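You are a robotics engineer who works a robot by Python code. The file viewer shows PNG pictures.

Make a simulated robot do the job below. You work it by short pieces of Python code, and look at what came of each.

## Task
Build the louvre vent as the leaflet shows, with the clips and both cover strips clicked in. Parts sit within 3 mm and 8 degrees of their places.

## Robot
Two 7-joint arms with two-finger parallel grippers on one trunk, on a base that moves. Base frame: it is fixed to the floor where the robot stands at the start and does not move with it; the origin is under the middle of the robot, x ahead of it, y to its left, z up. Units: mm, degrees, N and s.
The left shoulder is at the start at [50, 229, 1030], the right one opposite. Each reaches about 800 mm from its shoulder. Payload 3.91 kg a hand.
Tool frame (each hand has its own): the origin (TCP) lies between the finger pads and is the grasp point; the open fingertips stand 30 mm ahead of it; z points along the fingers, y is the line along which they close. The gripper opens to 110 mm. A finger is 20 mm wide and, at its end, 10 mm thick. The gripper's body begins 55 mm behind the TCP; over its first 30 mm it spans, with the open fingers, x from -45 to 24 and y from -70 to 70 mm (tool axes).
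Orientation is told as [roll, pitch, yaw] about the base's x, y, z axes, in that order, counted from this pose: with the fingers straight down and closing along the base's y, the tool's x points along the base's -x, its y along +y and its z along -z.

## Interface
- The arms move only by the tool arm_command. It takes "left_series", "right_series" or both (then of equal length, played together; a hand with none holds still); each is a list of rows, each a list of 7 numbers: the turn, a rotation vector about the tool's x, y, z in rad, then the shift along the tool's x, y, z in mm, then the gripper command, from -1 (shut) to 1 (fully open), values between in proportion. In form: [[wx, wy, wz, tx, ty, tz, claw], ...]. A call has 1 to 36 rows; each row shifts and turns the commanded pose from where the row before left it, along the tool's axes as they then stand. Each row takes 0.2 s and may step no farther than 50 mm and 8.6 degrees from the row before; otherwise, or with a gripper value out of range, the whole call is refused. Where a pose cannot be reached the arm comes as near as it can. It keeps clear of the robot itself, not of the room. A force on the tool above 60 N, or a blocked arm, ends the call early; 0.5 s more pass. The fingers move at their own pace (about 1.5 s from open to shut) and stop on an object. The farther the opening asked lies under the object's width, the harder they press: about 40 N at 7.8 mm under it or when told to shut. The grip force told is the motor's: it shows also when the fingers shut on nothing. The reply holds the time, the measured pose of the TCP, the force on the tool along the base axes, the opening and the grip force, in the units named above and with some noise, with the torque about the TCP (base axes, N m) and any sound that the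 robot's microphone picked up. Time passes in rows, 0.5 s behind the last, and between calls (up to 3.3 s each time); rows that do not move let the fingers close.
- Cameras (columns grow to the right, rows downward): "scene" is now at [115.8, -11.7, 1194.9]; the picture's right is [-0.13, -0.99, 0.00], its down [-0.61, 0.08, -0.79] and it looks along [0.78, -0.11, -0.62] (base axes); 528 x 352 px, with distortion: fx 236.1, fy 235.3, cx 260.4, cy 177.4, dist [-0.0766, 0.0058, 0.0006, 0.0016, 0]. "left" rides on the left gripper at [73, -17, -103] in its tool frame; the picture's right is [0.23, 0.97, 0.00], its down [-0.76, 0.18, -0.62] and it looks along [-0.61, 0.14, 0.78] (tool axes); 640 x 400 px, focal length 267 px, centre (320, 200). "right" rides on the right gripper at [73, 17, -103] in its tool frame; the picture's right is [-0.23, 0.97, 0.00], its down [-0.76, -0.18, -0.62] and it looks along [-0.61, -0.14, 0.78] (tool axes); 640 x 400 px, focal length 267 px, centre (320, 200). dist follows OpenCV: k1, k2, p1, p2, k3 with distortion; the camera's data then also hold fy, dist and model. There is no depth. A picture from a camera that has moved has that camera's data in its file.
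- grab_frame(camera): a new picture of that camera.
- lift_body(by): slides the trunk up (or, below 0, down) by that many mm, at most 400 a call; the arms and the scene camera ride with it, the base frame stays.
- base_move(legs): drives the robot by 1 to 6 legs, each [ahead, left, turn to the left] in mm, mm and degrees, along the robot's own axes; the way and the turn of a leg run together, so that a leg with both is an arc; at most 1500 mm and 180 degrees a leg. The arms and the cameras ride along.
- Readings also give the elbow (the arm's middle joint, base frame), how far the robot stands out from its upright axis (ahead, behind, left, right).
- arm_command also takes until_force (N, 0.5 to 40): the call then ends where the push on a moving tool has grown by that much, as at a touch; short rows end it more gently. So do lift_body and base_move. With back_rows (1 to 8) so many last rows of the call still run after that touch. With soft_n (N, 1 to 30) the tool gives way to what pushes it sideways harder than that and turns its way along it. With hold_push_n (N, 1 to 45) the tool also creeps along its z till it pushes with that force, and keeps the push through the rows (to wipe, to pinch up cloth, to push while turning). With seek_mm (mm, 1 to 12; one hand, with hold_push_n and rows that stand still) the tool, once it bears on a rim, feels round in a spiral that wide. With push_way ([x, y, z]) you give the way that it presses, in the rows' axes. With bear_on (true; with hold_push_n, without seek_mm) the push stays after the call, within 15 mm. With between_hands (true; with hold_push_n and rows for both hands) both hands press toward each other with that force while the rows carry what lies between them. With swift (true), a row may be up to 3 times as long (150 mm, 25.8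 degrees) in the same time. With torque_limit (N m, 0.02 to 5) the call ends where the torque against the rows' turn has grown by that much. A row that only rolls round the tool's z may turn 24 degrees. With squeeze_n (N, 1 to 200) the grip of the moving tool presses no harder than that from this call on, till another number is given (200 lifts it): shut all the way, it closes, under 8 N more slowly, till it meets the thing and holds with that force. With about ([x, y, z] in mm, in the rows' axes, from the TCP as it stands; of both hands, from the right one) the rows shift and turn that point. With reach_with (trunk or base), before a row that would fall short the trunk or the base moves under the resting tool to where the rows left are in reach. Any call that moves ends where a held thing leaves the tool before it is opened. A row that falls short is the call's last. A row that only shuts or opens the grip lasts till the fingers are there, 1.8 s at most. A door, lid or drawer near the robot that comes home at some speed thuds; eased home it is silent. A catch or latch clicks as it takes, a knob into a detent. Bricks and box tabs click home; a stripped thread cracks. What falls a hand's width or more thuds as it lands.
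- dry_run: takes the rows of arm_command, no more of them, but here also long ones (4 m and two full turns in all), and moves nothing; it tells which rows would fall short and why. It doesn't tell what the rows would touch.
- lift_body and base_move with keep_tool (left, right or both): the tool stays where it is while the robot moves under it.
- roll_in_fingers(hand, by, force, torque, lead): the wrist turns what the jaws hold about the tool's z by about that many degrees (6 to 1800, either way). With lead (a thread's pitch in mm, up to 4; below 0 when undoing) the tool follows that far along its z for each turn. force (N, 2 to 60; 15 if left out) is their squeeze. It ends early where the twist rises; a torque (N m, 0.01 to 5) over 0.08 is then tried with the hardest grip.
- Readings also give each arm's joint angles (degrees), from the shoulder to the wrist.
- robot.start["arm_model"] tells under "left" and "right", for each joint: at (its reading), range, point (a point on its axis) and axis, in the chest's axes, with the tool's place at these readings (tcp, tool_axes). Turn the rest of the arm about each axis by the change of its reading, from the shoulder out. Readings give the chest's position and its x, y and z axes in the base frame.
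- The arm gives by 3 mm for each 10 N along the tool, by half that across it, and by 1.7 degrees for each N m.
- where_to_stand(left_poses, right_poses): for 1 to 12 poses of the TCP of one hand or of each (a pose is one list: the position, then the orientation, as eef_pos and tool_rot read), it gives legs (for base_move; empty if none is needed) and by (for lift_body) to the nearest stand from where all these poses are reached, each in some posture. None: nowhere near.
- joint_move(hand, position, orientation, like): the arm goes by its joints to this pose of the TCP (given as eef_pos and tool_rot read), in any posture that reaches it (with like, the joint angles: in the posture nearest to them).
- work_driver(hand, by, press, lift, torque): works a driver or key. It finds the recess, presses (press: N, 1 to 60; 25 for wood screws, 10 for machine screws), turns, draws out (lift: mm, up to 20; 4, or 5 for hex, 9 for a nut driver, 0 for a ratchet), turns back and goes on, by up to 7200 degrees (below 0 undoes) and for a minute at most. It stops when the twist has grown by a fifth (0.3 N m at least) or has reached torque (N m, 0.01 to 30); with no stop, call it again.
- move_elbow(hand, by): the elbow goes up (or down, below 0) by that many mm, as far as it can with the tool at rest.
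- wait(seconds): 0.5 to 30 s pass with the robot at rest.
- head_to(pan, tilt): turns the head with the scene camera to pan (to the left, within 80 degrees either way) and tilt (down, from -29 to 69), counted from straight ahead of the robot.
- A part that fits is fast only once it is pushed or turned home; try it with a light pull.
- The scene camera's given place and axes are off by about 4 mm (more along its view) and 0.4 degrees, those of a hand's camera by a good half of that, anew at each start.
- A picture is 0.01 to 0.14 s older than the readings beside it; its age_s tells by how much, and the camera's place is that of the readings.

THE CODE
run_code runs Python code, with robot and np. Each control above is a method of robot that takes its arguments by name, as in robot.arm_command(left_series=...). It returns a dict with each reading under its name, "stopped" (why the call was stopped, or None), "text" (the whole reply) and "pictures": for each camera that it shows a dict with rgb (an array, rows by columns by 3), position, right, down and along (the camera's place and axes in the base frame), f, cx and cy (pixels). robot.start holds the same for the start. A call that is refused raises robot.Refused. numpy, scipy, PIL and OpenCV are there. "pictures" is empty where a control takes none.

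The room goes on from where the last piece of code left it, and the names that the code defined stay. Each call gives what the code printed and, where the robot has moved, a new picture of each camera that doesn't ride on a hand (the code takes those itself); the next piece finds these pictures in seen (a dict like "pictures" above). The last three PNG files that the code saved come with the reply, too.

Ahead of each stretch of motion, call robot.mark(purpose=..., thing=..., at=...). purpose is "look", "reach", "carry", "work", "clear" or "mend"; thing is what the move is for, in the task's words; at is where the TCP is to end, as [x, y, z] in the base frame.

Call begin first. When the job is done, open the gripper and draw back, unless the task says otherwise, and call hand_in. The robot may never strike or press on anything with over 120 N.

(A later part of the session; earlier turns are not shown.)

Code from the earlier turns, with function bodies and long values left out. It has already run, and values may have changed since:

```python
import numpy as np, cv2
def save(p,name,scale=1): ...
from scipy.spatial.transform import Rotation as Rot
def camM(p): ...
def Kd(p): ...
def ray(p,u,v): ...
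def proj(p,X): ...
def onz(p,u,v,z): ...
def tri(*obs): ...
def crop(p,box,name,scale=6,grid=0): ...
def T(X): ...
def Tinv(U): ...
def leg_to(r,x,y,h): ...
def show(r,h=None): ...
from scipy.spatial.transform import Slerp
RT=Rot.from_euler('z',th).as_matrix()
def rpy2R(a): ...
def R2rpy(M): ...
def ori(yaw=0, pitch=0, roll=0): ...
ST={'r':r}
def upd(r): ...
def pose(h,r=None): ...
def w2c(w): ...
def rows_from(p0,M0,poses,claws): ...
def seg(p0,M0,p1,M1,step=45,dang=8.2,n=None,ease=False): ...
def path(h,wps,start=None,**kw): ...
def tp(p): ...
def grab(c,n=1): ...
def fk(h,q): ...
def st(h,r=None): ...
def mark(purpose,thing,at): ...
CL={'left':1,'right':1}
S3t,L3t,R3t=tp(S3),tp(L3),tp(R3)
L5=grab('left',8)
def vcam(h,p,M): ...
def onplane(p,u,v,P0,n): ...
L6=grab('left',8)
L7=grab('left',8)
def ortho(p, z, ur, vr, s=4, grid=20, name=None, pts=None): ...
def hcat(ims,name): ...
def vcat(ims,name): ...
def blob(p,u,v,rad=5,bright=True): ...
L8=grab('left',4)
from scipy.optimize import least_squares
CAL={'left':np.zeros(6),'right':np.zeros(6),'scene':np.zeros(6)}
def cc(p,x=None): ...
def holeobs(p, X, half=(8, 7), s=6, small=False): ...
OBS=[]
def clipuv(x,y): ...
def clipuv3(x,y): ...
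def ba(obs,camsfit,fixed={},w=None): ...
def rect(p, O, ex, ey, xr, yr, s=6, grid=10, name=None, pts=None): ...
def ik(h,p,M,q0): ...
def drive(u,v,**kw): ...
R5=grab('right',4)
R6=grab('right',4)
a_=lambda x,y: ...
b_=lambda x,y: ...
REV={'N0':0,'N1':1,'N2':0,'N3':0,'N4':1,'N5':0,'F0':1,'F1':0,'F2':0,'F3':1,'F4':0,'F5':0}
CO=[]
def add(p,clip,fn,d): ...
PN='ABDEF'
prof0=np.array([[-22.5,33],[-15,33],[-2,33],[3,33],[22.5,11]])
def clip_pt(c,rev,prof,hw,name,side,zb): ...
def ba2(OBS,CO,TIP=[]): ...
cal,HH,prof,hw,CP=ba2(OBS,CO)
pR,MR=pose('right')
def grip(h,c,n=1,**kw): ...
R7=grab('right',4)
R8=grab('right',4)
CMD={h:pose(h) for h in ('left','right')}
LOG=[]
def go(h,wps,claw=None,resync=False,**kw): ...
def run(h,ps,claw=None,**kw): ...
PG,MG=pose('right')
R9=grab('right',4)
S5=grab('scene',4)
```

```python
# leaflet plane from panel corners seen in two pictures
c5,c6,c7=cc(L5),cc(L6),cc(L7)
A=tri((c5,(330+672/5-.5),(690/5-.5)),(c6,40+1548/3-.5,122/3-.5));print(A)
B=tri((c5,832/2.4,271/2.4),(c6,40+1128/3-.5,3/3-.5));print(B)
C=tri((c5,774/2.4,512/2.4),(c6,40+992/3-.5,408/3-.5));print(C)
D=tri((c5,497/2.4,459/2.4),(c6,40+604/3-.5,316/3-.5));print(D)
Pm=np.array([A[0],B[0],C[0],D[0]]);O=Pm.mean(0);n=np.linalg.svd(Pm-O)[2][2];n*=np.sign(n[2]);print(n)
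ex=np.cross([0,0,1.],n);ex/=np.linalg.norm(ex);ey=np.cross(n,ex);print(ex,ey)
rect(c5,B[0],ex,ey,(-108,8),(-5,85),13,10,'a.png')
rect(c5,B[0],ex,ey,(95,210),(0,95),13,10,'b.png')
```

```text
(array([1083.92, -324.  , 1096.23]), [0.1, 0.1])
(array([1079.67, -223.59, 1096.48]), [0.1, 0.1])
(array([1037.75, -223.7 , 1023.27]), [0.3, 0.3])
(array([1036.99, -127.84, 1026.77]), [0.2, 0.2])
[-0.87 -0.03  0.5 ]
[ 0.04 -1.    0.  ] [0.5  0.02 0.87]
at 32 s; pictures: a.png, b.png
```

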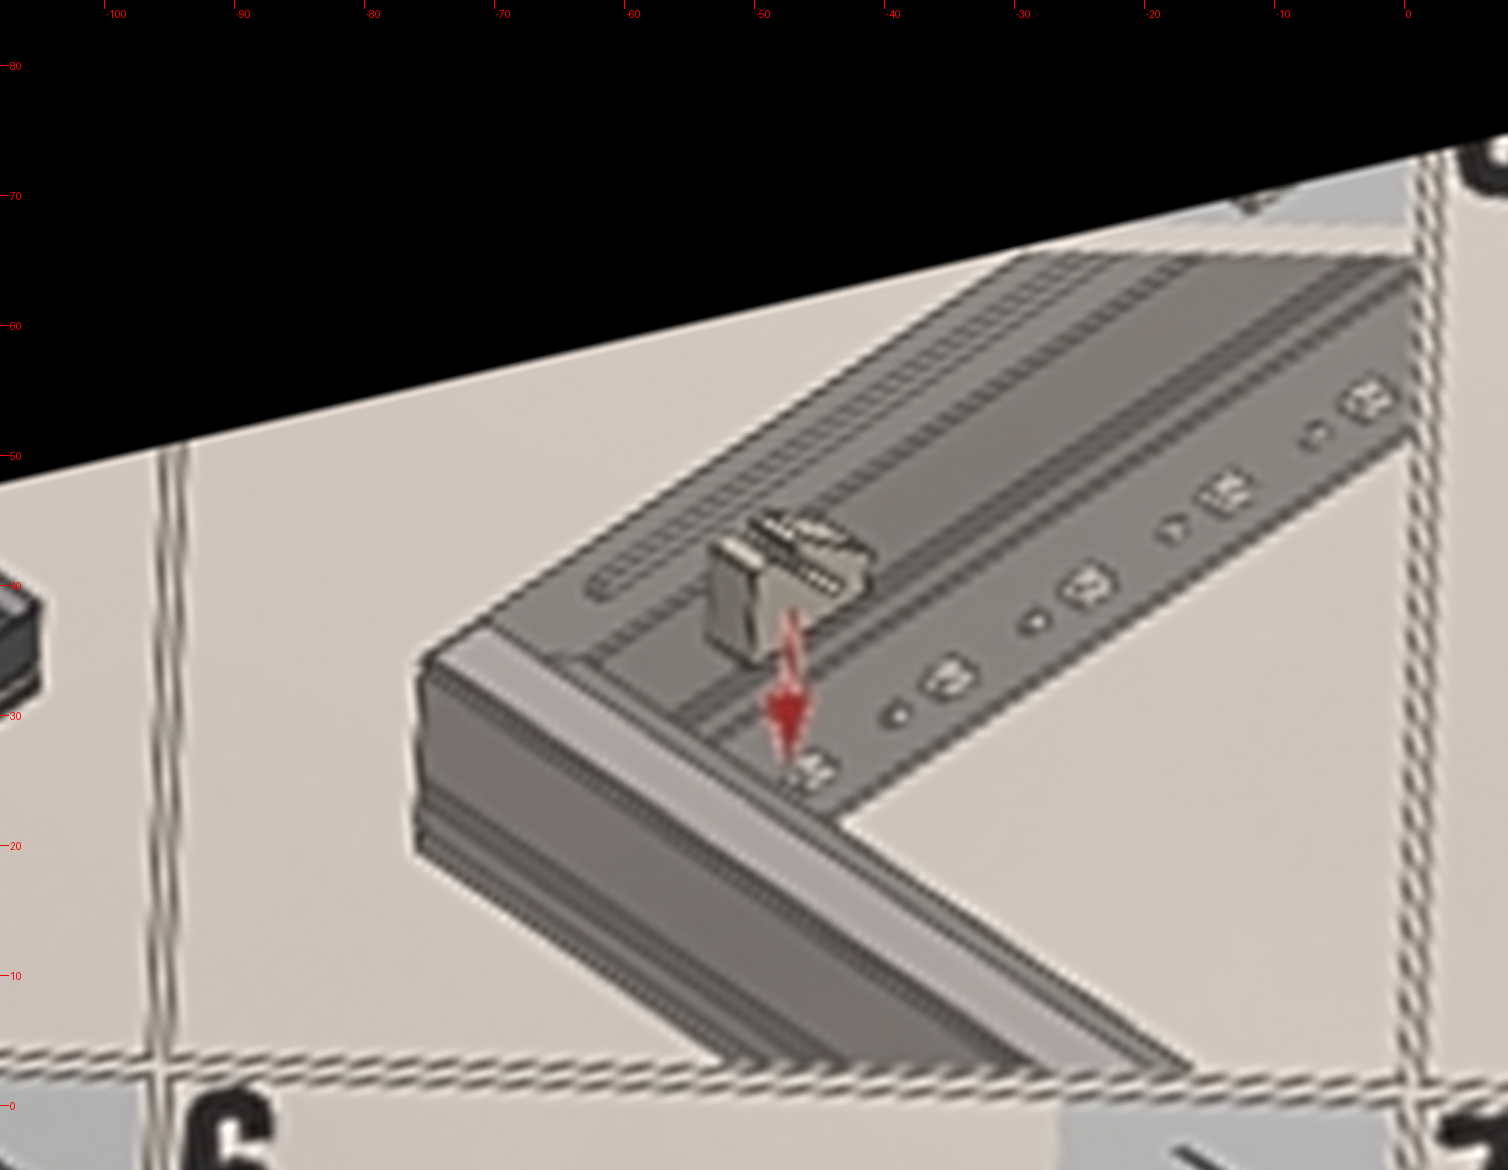

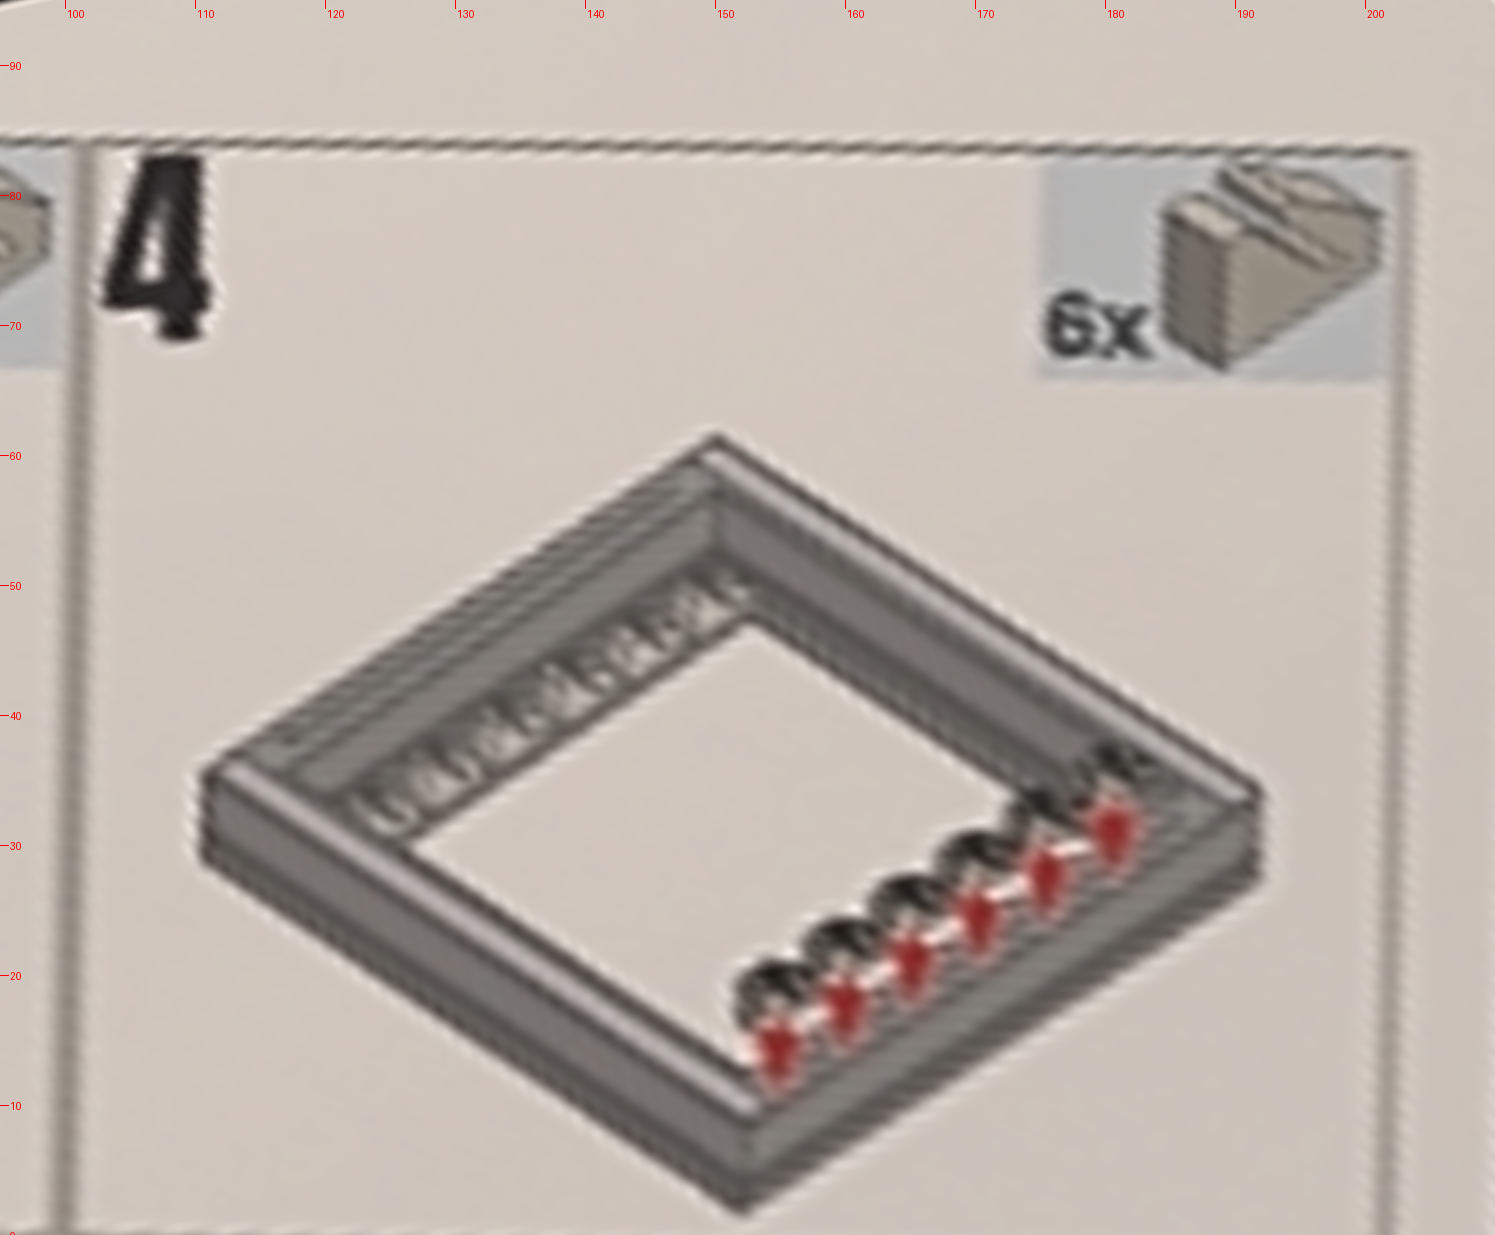

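```python
def smooth(p0,M0,wps,rad=40,vmax=48,v0=18,v1=10,acc=14,dang=8.2):
    # wps: list of (pos, M or None). rounded polyline, turn spread between given orientations
    Pp=[np.array(p0,float)]+[np.array(w[0],float) for w in wps]
    Ms=[M0]+[w[1] for w in wps]
    pts=[Pp[0]];key=[0]
    for i in range(1,len(Pp)-1):
        a,b,c=Pp[i-1],Pp[i],Pp[i+1]; la,lc=np.linalg.norm(b-a),np.linalg.norm(c-b)
        r_=wps[i-1][2] if len(wps[i-1])>2 else rad
        ra=min(r_,la*(0.9 if i==1 else .5)); rc=min(r_,lc*(0.9 if i==len(Pp)-2 else .5))
        A=b+(a-b)/la*ra; C=b+(c-b)/lc*rc
        for t in np.linspace(0,1,21):
            pts.append((1-t)**2*A+2*t*(1-t)*b+t*t*C)
            if abs(t-.5)<1e-6: key.append(len(pts)-1)
    pts.append(Pp[-1]);key.append(len(pts)-1)
    pts=np.array(pts); s=np.r_[0,np.cumsum(np.linalg.norm(np.diff(pts,axis=0),axis=1))]; Ltot=s[-1]
    ks=[s[k] for k,M in zip(key,Ms) if M is not None]; kM=[M for M in Ms if M is not None]
    sl=Slerp(ks,Rot.from_matrix(kM))
    ss=np.linspace(0,Ltot,600); Rr=sl(np.clip(ss,0,ks[-1])); ds=ss[1]
    da=np.degrees((Rr[:-1].inv()*Rr[1:]).magnitude()); sm=(ss[1:]+ss[:-1])/2
    v=np.minimum.reduce([np.full_like(sm,vmax),np.sqrt(v0**2+2*acc*sm),np.sqrt(v1**2+2*acc*(Ltot-sm)),dang*ds/np.maximum(da,1e-9)])
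    t=np.r_[0,np.cumsum(ds/v)]; n=int(np.ceil(t[-1]))
    sq=np.interp(np.arange(1,n+1)*t[-1]/n,t,ss)
    return [(np.array([np.interp(x,s,pts[:,j]) for j in range(3)]),sl(min(x,ks[-1])).as_matrix()) for x in sq]
def flow(h,wps,claw=None,sm={},**kw):
    ps=smooth(*CMD[h],wps,**sm)
    if callable(claw): claw=[claw((i+1)/len(ps),ps[i][0]) for i in range(len(ps))]
    return run(h,ps,claw,**kw)
def tool_of(p,r=None):
    # nominal tool pose that belongs to a hand-camera picture
    Mc=camM(p); N=NOM[p['cam']]; M=Mc.T@N[0]
    U,_,Vt=np.linalg.svd(M); M=U@Vt
    return np.array(p['position'])-M@N[1],M
NOM={}
for h,p in (('right',R9),('left',grab('left'))):
    q,M=pose(h); NOM[h]=(camM(p)@M,M.T@(p['position']-q)); print(h,NOM[h])
def toolcam(p):
    # calibrated camera in the tool frame
    N=NOM[p['cam']]; q=dict(p); q['position']=N[1]; q['right'],q['down'],q['along']=N[0]
    return cc(q)
tc=toolcam(R9)
f9=lambda x,y:(240+x/6-.5,30+y/6-.5)
for n,xy,z in [('FL',(368,630),38.8-14.2),('FR',(556,588),38.8-14.2),('botL',(376,565),40),('botR',(547,521),40),('AL',(485,1168),38.8-34.2),('DL',(452,1038),38.8-34.2)]:
    print(n,onz(tc,*f9(*xy),z))
def seat(side,i): return HH[(side,i)]+[-10,0,0]
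print(seat('L',0))
r=flow('right',[((785,-405,1012),ori(180)),((615,15,1012),None),((603.6,36.5,975),None,20),((603.6,37.5,940),ori(180))])
st('right')
R10=grab('right',4); save(R10,'a.png',2.2)
```

```text
right (array([[-0.23,  0.97,  0.  ],
       [-0.76, -0.18, -0.62],
       [-0.61, -0.14,  0.78]]), array([  71.56,   17.27, -103.08]))
left (array([[ 0.23,  0.97, -0.  ],
       [-0.76,  0.18, -0.62],
       [-0.61,  0.14,  0.78]]), array([  73.28,  -17.96, -102.54]))
FL [18.8  -7.58 24.6 ]
FR [18.84  8.48 24.6 ]
botL [18.08 -7.97 40.  ]
botR [18.55  8.11 40.  ]
AL [-25.27  -7.81   4.6 ]
DL [-9.81 -7.07  4.6 ]
[602.64  39.23 883.97]
   err [-1.76 -0.9  -5.7 ] [-0.3 -0.1 -0.1]
right t 35.2 pos [601.84  36.6  934.3 ] rpy [  0.3   0.1 179.9] F [-0.87 -0.96  0.1 ] tq [-0.01, 0.03, -0.03] w 15.1 gf 40.0 q [107.2, 0.8, -114.3, 109.4, -80.2, 62.4, 102.4] stop None
    right joints allow a turn about the tool's z of: [70.0, -270.0]
at 35 s; pictures: scene, a.png
```

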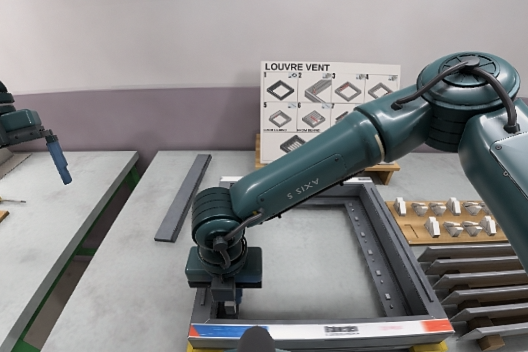

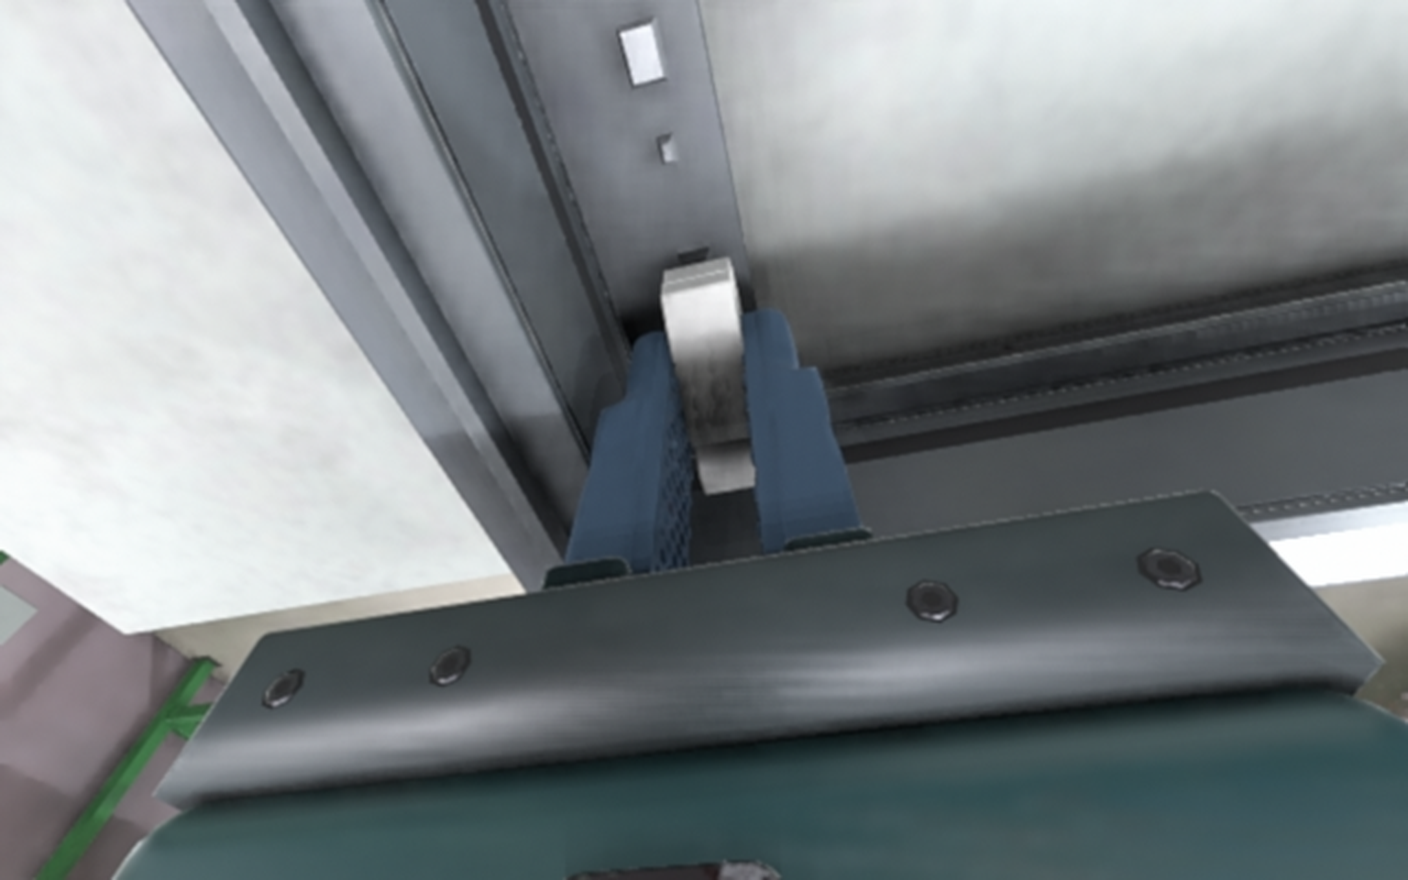

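```python
NOM['right']=(NOM['right'][0],np.array([73,17,-103.]));NOM['left']=(NOM['left'][0],np.array([73,-17,-103.]))
print(np.round(NOM['right'][0],4).tolist())
for n,p,e in [('R5',R5,(692.28,-270.29,1127.7)),('R6',R6,(790.55,-414.89,965.3)),('R7',R7,(791.83,-416.08,897.6)),('R8',R8,(791.67,-416.24,897.8)),('R9',R9,(790.51,-415.3,957.1)),('R10',R10,(601.84,36.6,934.3))]:
    q,M=tool_of(p); print(n,q,R2rpy(M),q-np.array(e))
r=ST['r']
def fkpose(h,r):
    t,N,_=fk(h,r[h+'_joint angles']); A=np.array(r['chest axes']).T
    return RT.T@(np.array(r['chest position'])+A@t),RT.T@A@N
print(fkpose('right',r)[0],r['chest position'],r['chest axes'])
c=cc(R10)
o=holeobs(c,HH[('L',1)]);print(o,HH[('L',1)])
ortho(c,884,(580,690),(0,80),10,10,'a.png',pts=[HH[('L',0)],HH[('L',1)],HH[('L',1)]-[20,0,0]])
```

```text
[[-0.2276, 0.9738, 0.0014], [-0.7609, -0.177, -0.6244], [-0.6078, -0.1431, 0.7811]]
R5 [ 690.15 -269.81 1128.12] [ -0.07   0.   -90.23] [-2.13  0.48  0.42]
R6 [ 790.36 -414.76  964.45] [  -0.06   -0.26 -179.74] [-0.19  0.13 -0.85]
R7 [ 792.03 -414.75  898.09] [   0.07    0.38 -179.73] [0.2  1.33 0.49]
R8 [ 791.94 -414.79  898.27] [   0.07    0.4  -179.74] [0.27 1.45 0.47]
R9 [ 789.07 -415.58  957.18] [  -0.1    0.2 -179.7] [-1.44 -0.28  0.08]
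R10 [600.95  37.81 936.32] [  0.38   0.13 179.97] [-0.89  1.21  2.02]
[600.98  36.8  934.73] [278.4, 85.1, 1177.5] [[0.9425, 0.3341, 0.0], [-0.3341, 0.9425, 0.0], [0.0, 0.0, 1.0]]
None [664.64  39.1  883.97]
at 35 s; pictures: a.png
```

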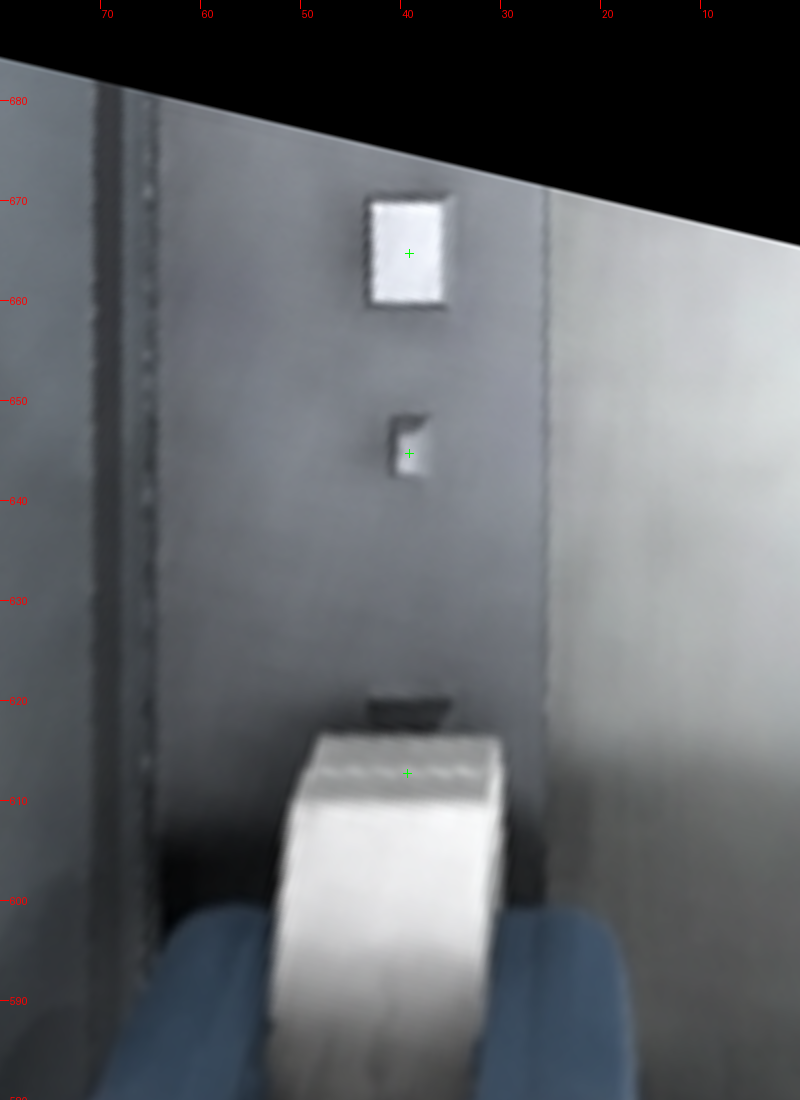

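```python
for i in range(3):
    r=upd(robot.wait(seconds=0.5)); q,M=tool_of(grab('right'))
    print(r['time_s'],pose('right')[0],q,fkpose('right',r)[0],r['chest position'],r['right_force'])
print(CMD['right'][0])
```

```text
35.7 [602.98  36.52 936.9 ] [601.85  37.29 936.67] [601.47  36.48 935.19] [278.4, 85.1, 1177.5] [-0.4, -0.4, 0.2]
36.2 [603.16  36.45 937.  ] [601.97  37.26 936.75] [601.93  36.17 935.33] [278.4, 85.1, 1177.5] [-0.1, -0.1, 0.3]
36.7 [603.16  36.45 936.9 ] [601.93  37.17 936.66] [601.65  36.11 935.33] [278.4, 85.1, 1177.5] [-0.3, 0.4, -0.3]
[603.6  37.5 940. ]
at 37 s; pictures: scene
```

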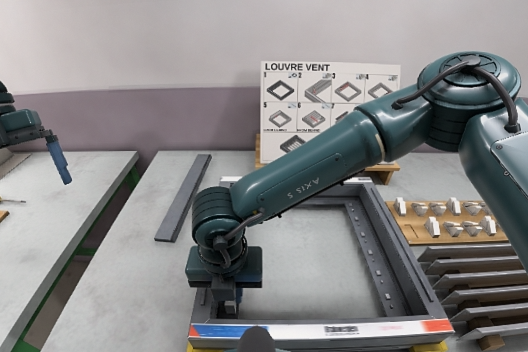

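```python
def stud(p,X,s=8,rng=5,dbg=False):
    # match a bright 10.4 x 7.4 mm rectangle in the rectified picture
    X=np.array(X,float); hu,hv=5.2,3.7
    us=np.arange(-rng-8,rng+8+.01,1/s); vs=np.arange(-rng-6,rng+6+.01,1/s)
    U,V=np.meshgrid(us+X[0],vs+X[1],indexing='ij')
    uv=proj(p,np.stack([U.ravel(),V.ravel(),np.full(U.size,X[2])],1)).reshape(U.shape+(2,)).astype(np.float32)
    c0=proj(p,X)[0]
    if c0[1]<12 or c0[0]<12 or c0[0]>628: return None
    g=cv2.remap(p['rgb'].astype(np.float32).mean(2),uv[...,0],uv[...,1],cv2.INTER_CUBIC,borderMode=cv2.BORDER_REPLICATE)
    a,b=np.meshgrid(np.arange(-7,7.01,1/s),np.arange(-5.5,5.51,1/s),indexing='ij')
    t=cv2.GaussianBlur(((abs(a)<=hu)&(abs(b)<=hv)).astype(np.float32),(0,0),0.4*s)
    m=cv2.matchTemplate(g,t,cv2.TM_CCOEFF_NORMED); i,j=np.unravel_index(m.argmax(),m.shape)
    return np.array([us[0]+(i+(t.shape[0]-1)/2)/s,vs[0]+(j+(t.shape[1]-1)/2)/s]),float(m.max())
R11=grab('right',3); c=cc(R11); q,M=tool_of(R11)
d,sc=stud(c,HH[('L',1)]); print(d,sc)
inh=np.array([-1.8,0,40.])
cur=q+M@inh; tgt=seat('L',0)+[d[0],d[1],0]; dl=tgt-cur; print(cur,tgt,dl)
p0,M0=CMD['right']
mark('carry','first clip',[604.4,39.2,921])
ps=[(p0+[dl[0],dl[1],-3],M0)]+[(p0+[dl[0],dl[1],-z],M0) for z in (6,9,12,15,18,21)]
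r=run('right',ps,until_force=7); st('right')
R12=grab('right',3); print(tool_of(R12)[0]); crop(R12,(230,0,430,240),'a.png',5,10)
```

```text
[ 0.75 -0.5 ] 0.9382101893424988
[600.21  36.94 896.66] [603.39  38.73 883.97] [  3.18   1.79 -12.68]
right t 38.7 pos [605.39  42.45 922.9 ] rpy [  0.3   0.2 179.9] F [-0.32  0.01  0.3 ] tq [0.01, -0.03, 0.0] w 15.1 gf 40.2 q [105.6, -0.5, -115.4, 107.4, -81.4, 61.7, 102.3] stop stopped in row 7 (right hand): the force on the tool changed by as much as was asked; the commanded pose now lies on the row's line, as far along as the tool got
    right joints allow a turn about the tool's z of: [70.0, -270.0]
    stopped in row 7 (right hand): the force on the tool changed by as much as was asked; the commanded pose now lies on the row's line, as far along as the tool got
[604.46  42.06 921.69]
at 39 s; pictures: scene, a.png
```

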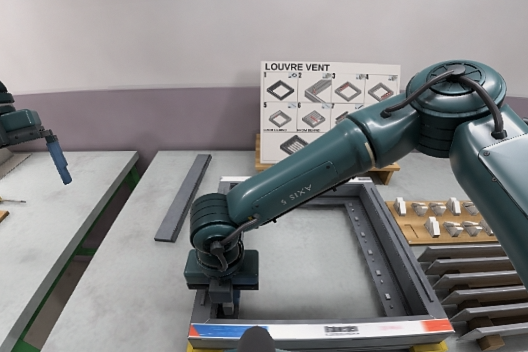

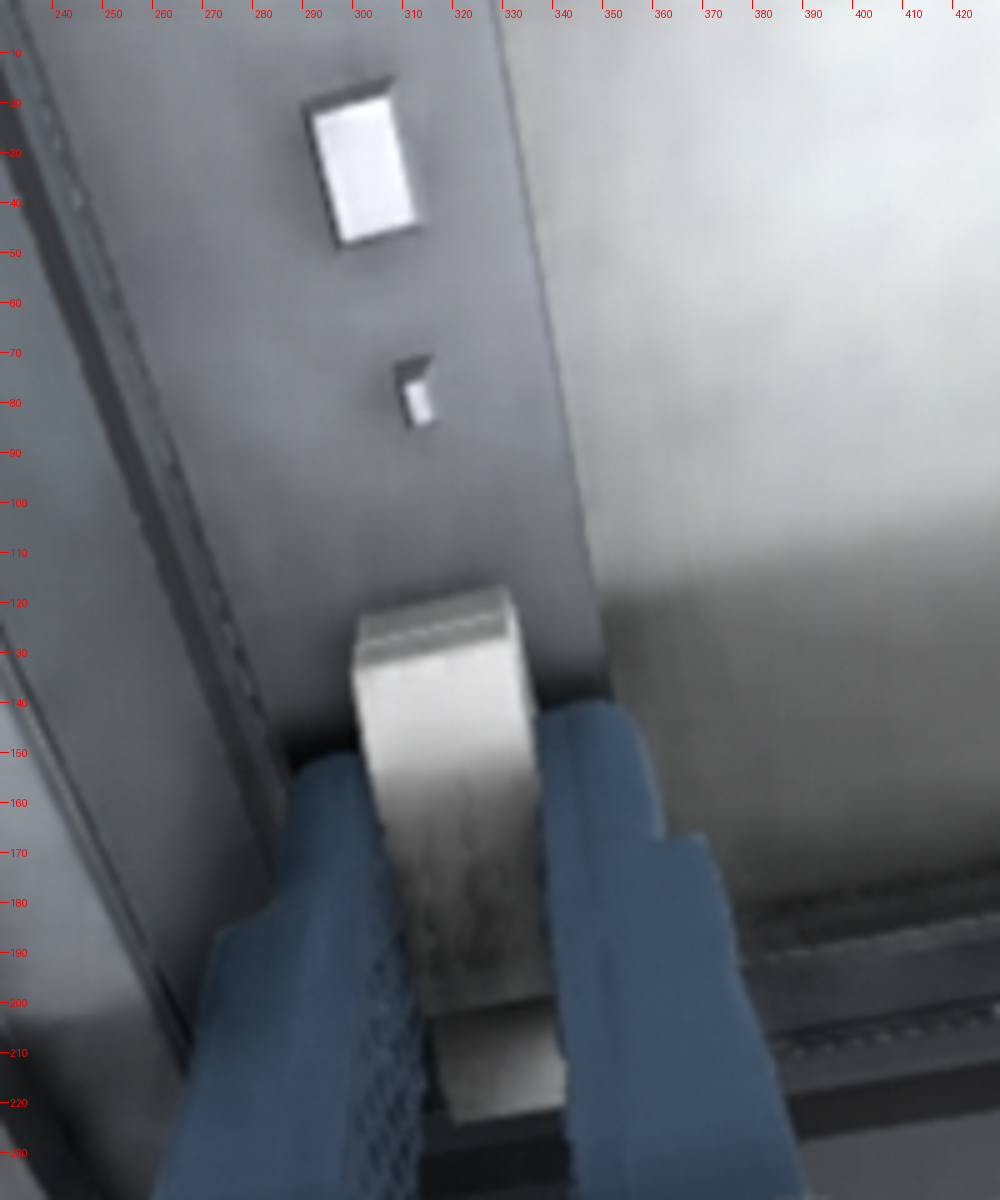

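```python
def offs(side,i,inh,ref=None,n=3):
    p=grab('right',n); c=cc(p); q,M=tool_of(p); ref=ref or (side,i+1)
    d,sc=stud(c,HH[ref]); cur=q+M@inh; tgt=seat(side,i)+[d[0],d[1],0]
    print('tool',q,R2rpy(M),'stud',d,round(sc,2),'need',tgt-cur)
    return tgt-cur,p
dl,p=offs('L',0,inh)
print(ST['r']['text'])
ortho(cc(p),884,(580,690),(0,80),10,10,'a.png',pts=[HH[('L',0)],HH[('L',1)],HH[('L',1)]-[20,0,0]])
```

```text
tool [604.46  42.06 921.69] [  0.31   0.09 179.97] stud [ 0.25 -1.  ] 0.93 need [ 0.16 -3.62  2.28]
time_s: 38.7
left_eef_pos: [519.5, 585.7, 1121.8]
left_tool_rot: [-0.6, -21.4, -127.1]
left_force: [0.3, 0.2, -0.4]
left_wrist_torque: [-0.02, -0.01, -0.03]
left_width: 110.2
left_gripper_force: 0.0
left_joint angles: [115.7, 68.4, -102.0, 88.6, -62.4, 114.6, 59.5]
left_elbow: [270.4, 624.6, 1233.0]
right_eef_pos: [556.5, 242.1, 922.9]
right_tool_rot: [0.3, 0.2, -160.6]
right_force: [-0.3, -0.1, 0.3]
right_wrist_torque: [0.02, -0.02, 0.0]
right_width: 15.1
right_gripper_force: 40.2
right_joint angles: [105.6, -0.5, -115.4, 107.4, -81.4, 61.7, 102.3]
right_elbow: [679.0, 4.7, 1253.2]
right joints allow a turn about the tool's z of: [70.0, -270.0]
trunk travel left (down, up): [-399.0, 104.0]
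robot x, y, heading: [281.2, 83.7, 19.4]
stands out: [506.0, 295.0, 570.0, 295.0]
chest position: [278.3, 85.1, 1177.4]
chest axes: [[0.9425, 0.3341, 0.0001], [-0.3341, 0.9425, 0.0], [-0.0001, -0.0001, 1.0]]
head pan, tilt: [0.0, 37.9]
stopped in row 7 (right hand): the force on the tool changed by as much as was asked; the commanded pose now lies on the row's line, as far along as the tool got
at 39 s; pictures: a.png
```

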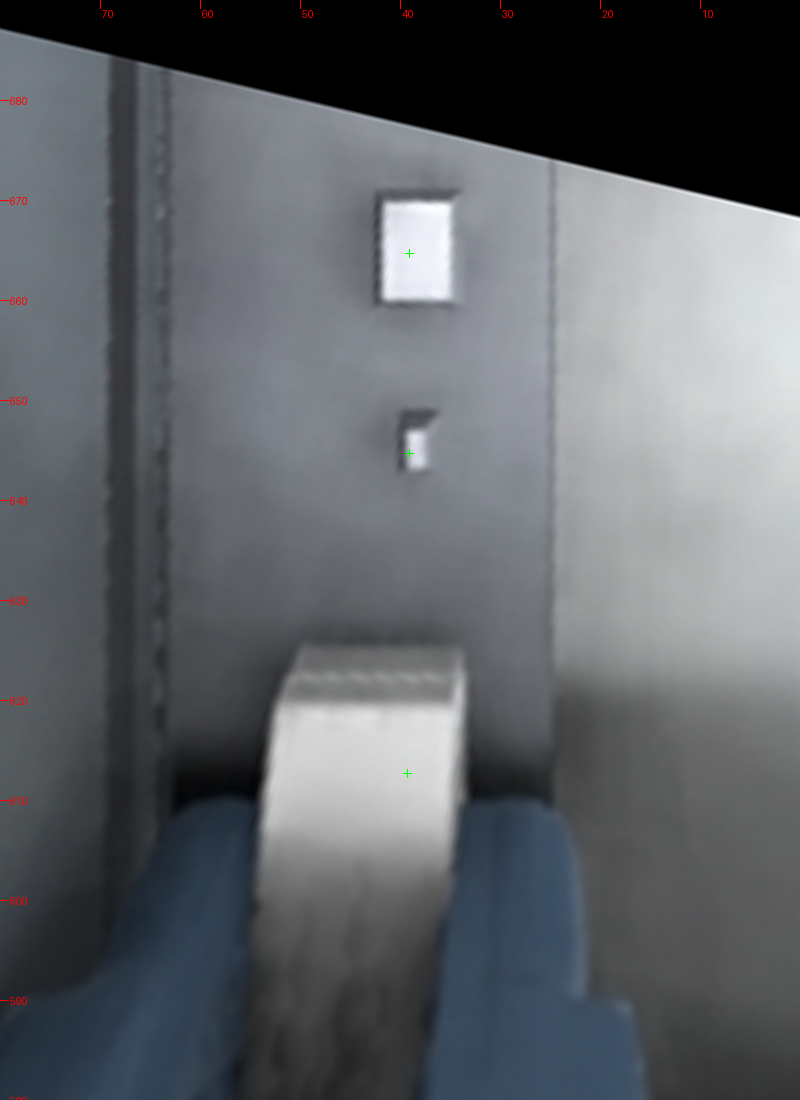

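```python
for i in range(2):
    r=upd(robot.wait(seconds=0.5)); q,M=tool_of(grab('right'))
    print(r['time_s'],pose('right')[0],q,fkpose('right',r)[0],r['right_joint angles'],r['right_force'])
def jac(h,q):
    t0=fk(h,q)[0]; return np.array([fk(h,np.array(q)+np.eye(7)[i]*.1)[0]-t0 for i in range(7)]).T*10
print(jac('right',r['right_joint angles']))
```

```text
39.2 [605.03  43.22 923.8 ] [605.75  41.58 922.94] [605.83  40.79 921.54] [105.5, -0.3, -115.5, 107.4, -81.4, 61.7, 102.1] [1.0, -0.4, 0.0]
39.8 [605.    43.12 923.8 ] [605.77  41.57 922.92] [605.18  40.59 921.46] [105.5, -0.3, -115.5, 107.5, -81.4, 61.7, 102.1] [-0.2, -0.7, -0.2]
[[ 4.46  4.74 -1.34 -6.47 -2.86  0.69 -0.  ]
 [ 0.   -3.26  5.54 -1.96 -0.61 -3.24  0.  ]
 [ 4.62  1.32  4.73 -0.84  0.01  0.02 -0.  ]]
at 40 s; pictures: scene
```

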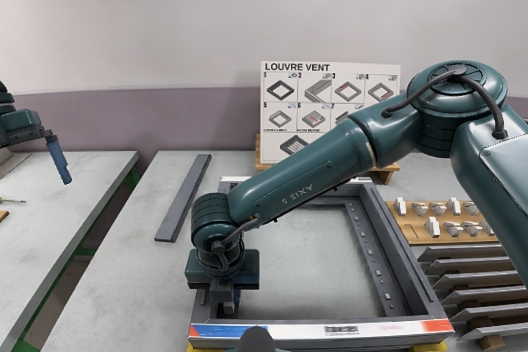

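```python
dl,p=offs('L',0,inh)
p0,M0=CMD['right']
mark('mend','first clip',[604.4,39.2,921])
r=run('right',[(p0+[0,-.5,2.5],M0),(p0+[dl[0],dl[1],3],M0),(p0+[dl[0],dl[1],3],M0),(p0+[dl[0],dl[1],3],M0)]); st('right')
dl,p=offs('L',0,inh); print(fkpose('right',r)[0])
```

```text
tool [605.77  41.57 922.92] [   0.32    0.14 -179.99] stud [ 0.5  -0.38] 0.93 need [-0.93 -2.49  1.05]
   err [ 0.4 -0.5 -0.4] [0. 0. 0.]
right t 40.6 pos [604.86  39.46 925.5 ] rpy [  0.3   0.2 179.9] F [ 0.5  -0.07  0.  ] tq [0.02, -0.01, -0.01] w 15.1 gf 40.3 q [105.9, 0.1, -115.3, 108.2, -81.3, 61.8, 102.3] stop None
    right joints allow a turn about the tool's z of: [70.0, -270.0]
tool [604.16  39.01 923.67] [  0.34   0.1  179.92] stud [ 0.38 -1.12] 0.93 need [ 0.58 -0.67  0.31]
[603.85  38.64 924.18]
at 41 s; pictures: scene
```

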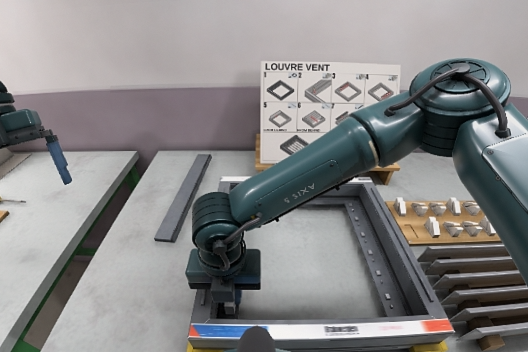

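```python
mark('work','first clip',[604.4,39,918])
p0,M0=CMD['right']
r=run('right',[(p0+[.4,-.5,-1.5],M0)])
r=run('right',[CMD['right']]*8,hold_push_n=25,seek_mm=3); st('right')
dl,p=offs('L',0,inh); print(fkpose('right',r)[0])
crop(p,(230,0,430,240),'a.png',5,10)
```

```text
err [-0.08  0.35 -0.7 ] [ 0.   0.1 -0. ]
right t 43.1 pos [605.01  38.66 918.8 ] rpy [   0.1    0.1 -180. ] F [-2.74  0.65 -0.5 ] tq [0.05, -0.03, -0.06] w 15.1 gf 40.5 q [105.1, 0.0, -116.1, 107.8, -82.4, 61.1, 102.4] stop stopped in row 8 (right hand): it sank and bears again, or is held from two sides; the commanded pose is now the measured one
    right joints allow a turn about the tool's z of: [70.0, -270.0]
    the right tool went since the first touch: [0.3, 0.3, -0.8]
    heard: snap
    stopped in row 8 (right hand): it sank and bears again, or is held from two sides; the commanded pose is now the measured one
tool [605.81  39.46 918.25] [   0.02    0.04 -179.99] stud [ 0.75 -0.12] 0.93 need [-0.65 -0.34  5.73]
[605.84  38.28 916.75]
at 43 s; pictures: scene, a.png
```

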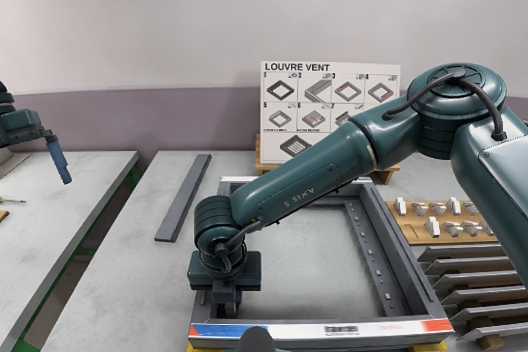

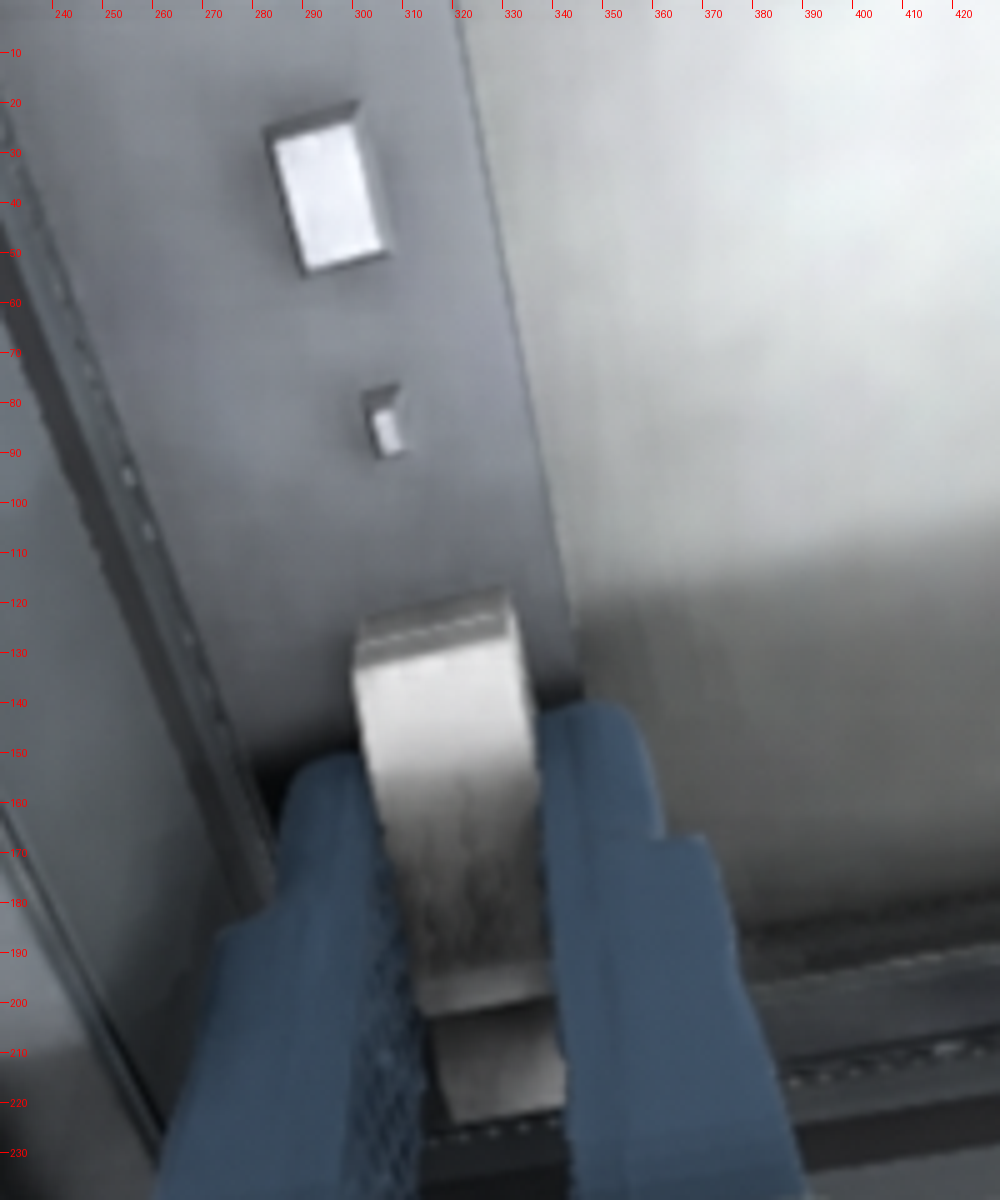

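```python
p0,M0=CMD['right']
r=run('right',[(p0+[0,0,z],M0) for z in (1,2,3,4)],until_force=5); st('right')
```

```text
right t 44.4 pos [604.91  38.7  918.8 ] rpy [   0.1    0.2 -180. ] F [-0.58 -0.43 -1.8 ] tq [0.01, -0.01, 0.01] w 15.1 gf 39.6 q [105.1, 0.0, -116.1, 107.9, -82.5, 61.1, 102.6] stop stopped in row 4 (right hand): the force on the tool changed by as much as was asked; the commanded pose now lies on the row's line, as far along as the tool got
    right joints allow a turn about the tool's z of: [70.0, -270.0]
    stopped in row 4 (right hand): the force on the tool changed by as much as was asked; the commanded pose now lies on the row's line, as far along as the tool got
at 44 s; pictures: scene
```

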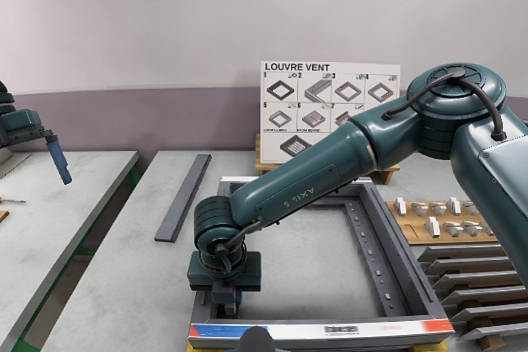

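```python
for c_ in range(6):
    for rw,uu in (('N',790.2),('F',866.5)):
        CP.setdefault(rw+str(c_),np.array([uu-0.1*c_,-415.7-56.2*c_]))
def sounds(r): return [l for l in r['text'].split('\n') if l.startswith('heard') or 'went since' in l]
def to_clip(name,yaw_from=180,yaw_to=180,mid=None):
    c=CP[name]; g=np.array([c[0],c[1],897.])
    p0,M0=CMD['right']
    mark('clear','clip',[p0[0],p0[1],1000])
    grip('right',w2c(21))
    mark('reach','clip',g)
    inw=-1 if p0[1]>-115 else 1
    a=np.array([p0[0],p0[1]+inw*1.0,1005.]); b=np.array([g[0],g[1],1005.])
    wps=[(a,M0,35)]
    if mid is not None: wps.append(((a+b)/2+[0,0,8],ori(mid)))
    wps+=[(b,ori(yaw_to),60),(g,ori(yaw_to))]
    ps=smooth(p0,M0,wps); ps+=[ps[-1]]*2
    cl=[w2c(21 if (abs(q[1]-p0[1])<30 and q[2]<985) else 31) for q,_ in ps]
    return run('right',ps,cl)
def grasp_clip(name,yaw=180):
    c=CP[name]; g=np.array([c[0],c[1],897.5])
    p=grab('right',2); q,M=tool_of(p); d=g-q; print('at clip: off',-d,R2rpy(M))
    p0,M0=CMD['right']; d[0]=0 if abs(d[0])<1.5 else d[0]; d[2]=0 if abs(d[2])<1.5 else d[2]; d[1]=0 if abs(d[1])<.7 else d[1]
    if np.any(d): r=run('right',[(p0+d,M0)]*2,[w2c(26),-1])
    r=grip('right',-1)
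    p2=grab('right',2); q,M=tool_of(p2)
    inh=M.T@(np.array([c[0],c[1],858.2])-q); inh[1]=0
    print('w',r['right_width'],'F',RT.T@np.array(r['right_force']),'in hand',inh)
    return inh,p,p2
r=to_clip('N1'); st('right')
p=grab('right',2); print(tool_of(p)[0]); crop(p,(200,40,480,280),'a.png',4,10)
```

```text
err [ 2.2  -0.78 -4.9 ] [ 0.3  0.2 -0. ]
right t 48.9 pos [ 792.42 -472.52  892.1 ] rpy [  -0.3   -0.2 -180. ] F [ 0.17  0.47 -0.1 ] tq [-0.01, 0.03, 0.03] w 31.2 gf 0.0 q [99.5, 58.9, -124.5, 72.3, -76.1, 66.8, 8.9] stop None
    right joints allow a turn about the tool's z of: [160.0, -180.0]
[ 791.04 -473.26  891.75]
at 49 s; pictures: scene, a.png
```

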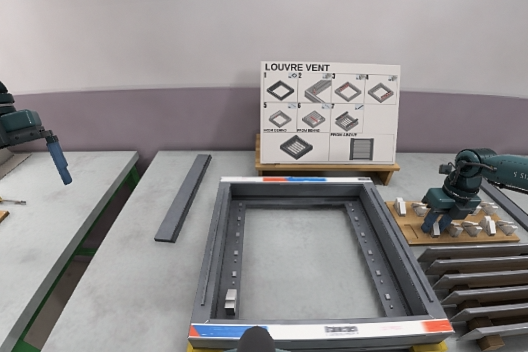

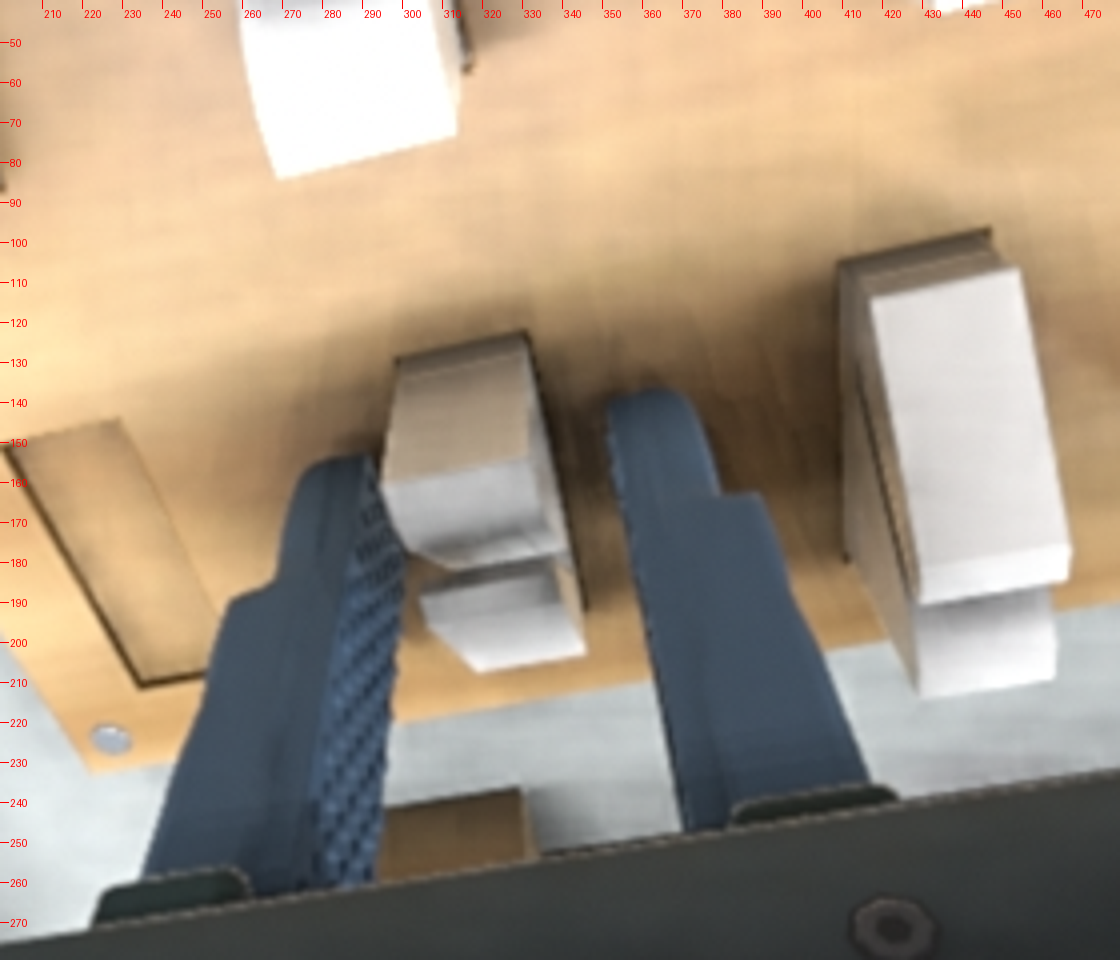

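```python
print(ST['r']['chest position'],ST['r']['trunk travel left (down, up)'])
inh,p1,p2=grasp_clip('N1'); st('right'); print(ST['r']['chest position'])
crop(p2,(200,40,480,280),'a.png',4,10)
```

```text
[280.1, 86.4, 1179.1] [-399.0, 104.0]
at clip: off [ 0.82 -1.53 -5.75] [  -0.16    0.07 -179.98]
   err [ 1.61 -1.89 -4.65] [ 0.2  0.2 -0. ]
w 15.2 F [ 0.08 -0.67  1.  ] in hand [-1.04  0.   38.8 ]
right t 49.9 pos [ 791.92 -472.13  898.1 ] rpy [ -0.2  -0.2 180. ] F [ 0.08 -0.67  1.  ] tq [-0.03, 0.0, -0.05] w 15.2 gf 39.6 q [100.2, 59.1, -124.4, 72.9, -76.4, 67.5, 9.4] stop None
    right joints allow a turn about the tool's z of: [160.0, -180.0]
[280.1, 86.4, 1179.1]
at 50 s; pictures: scene, a.png
```

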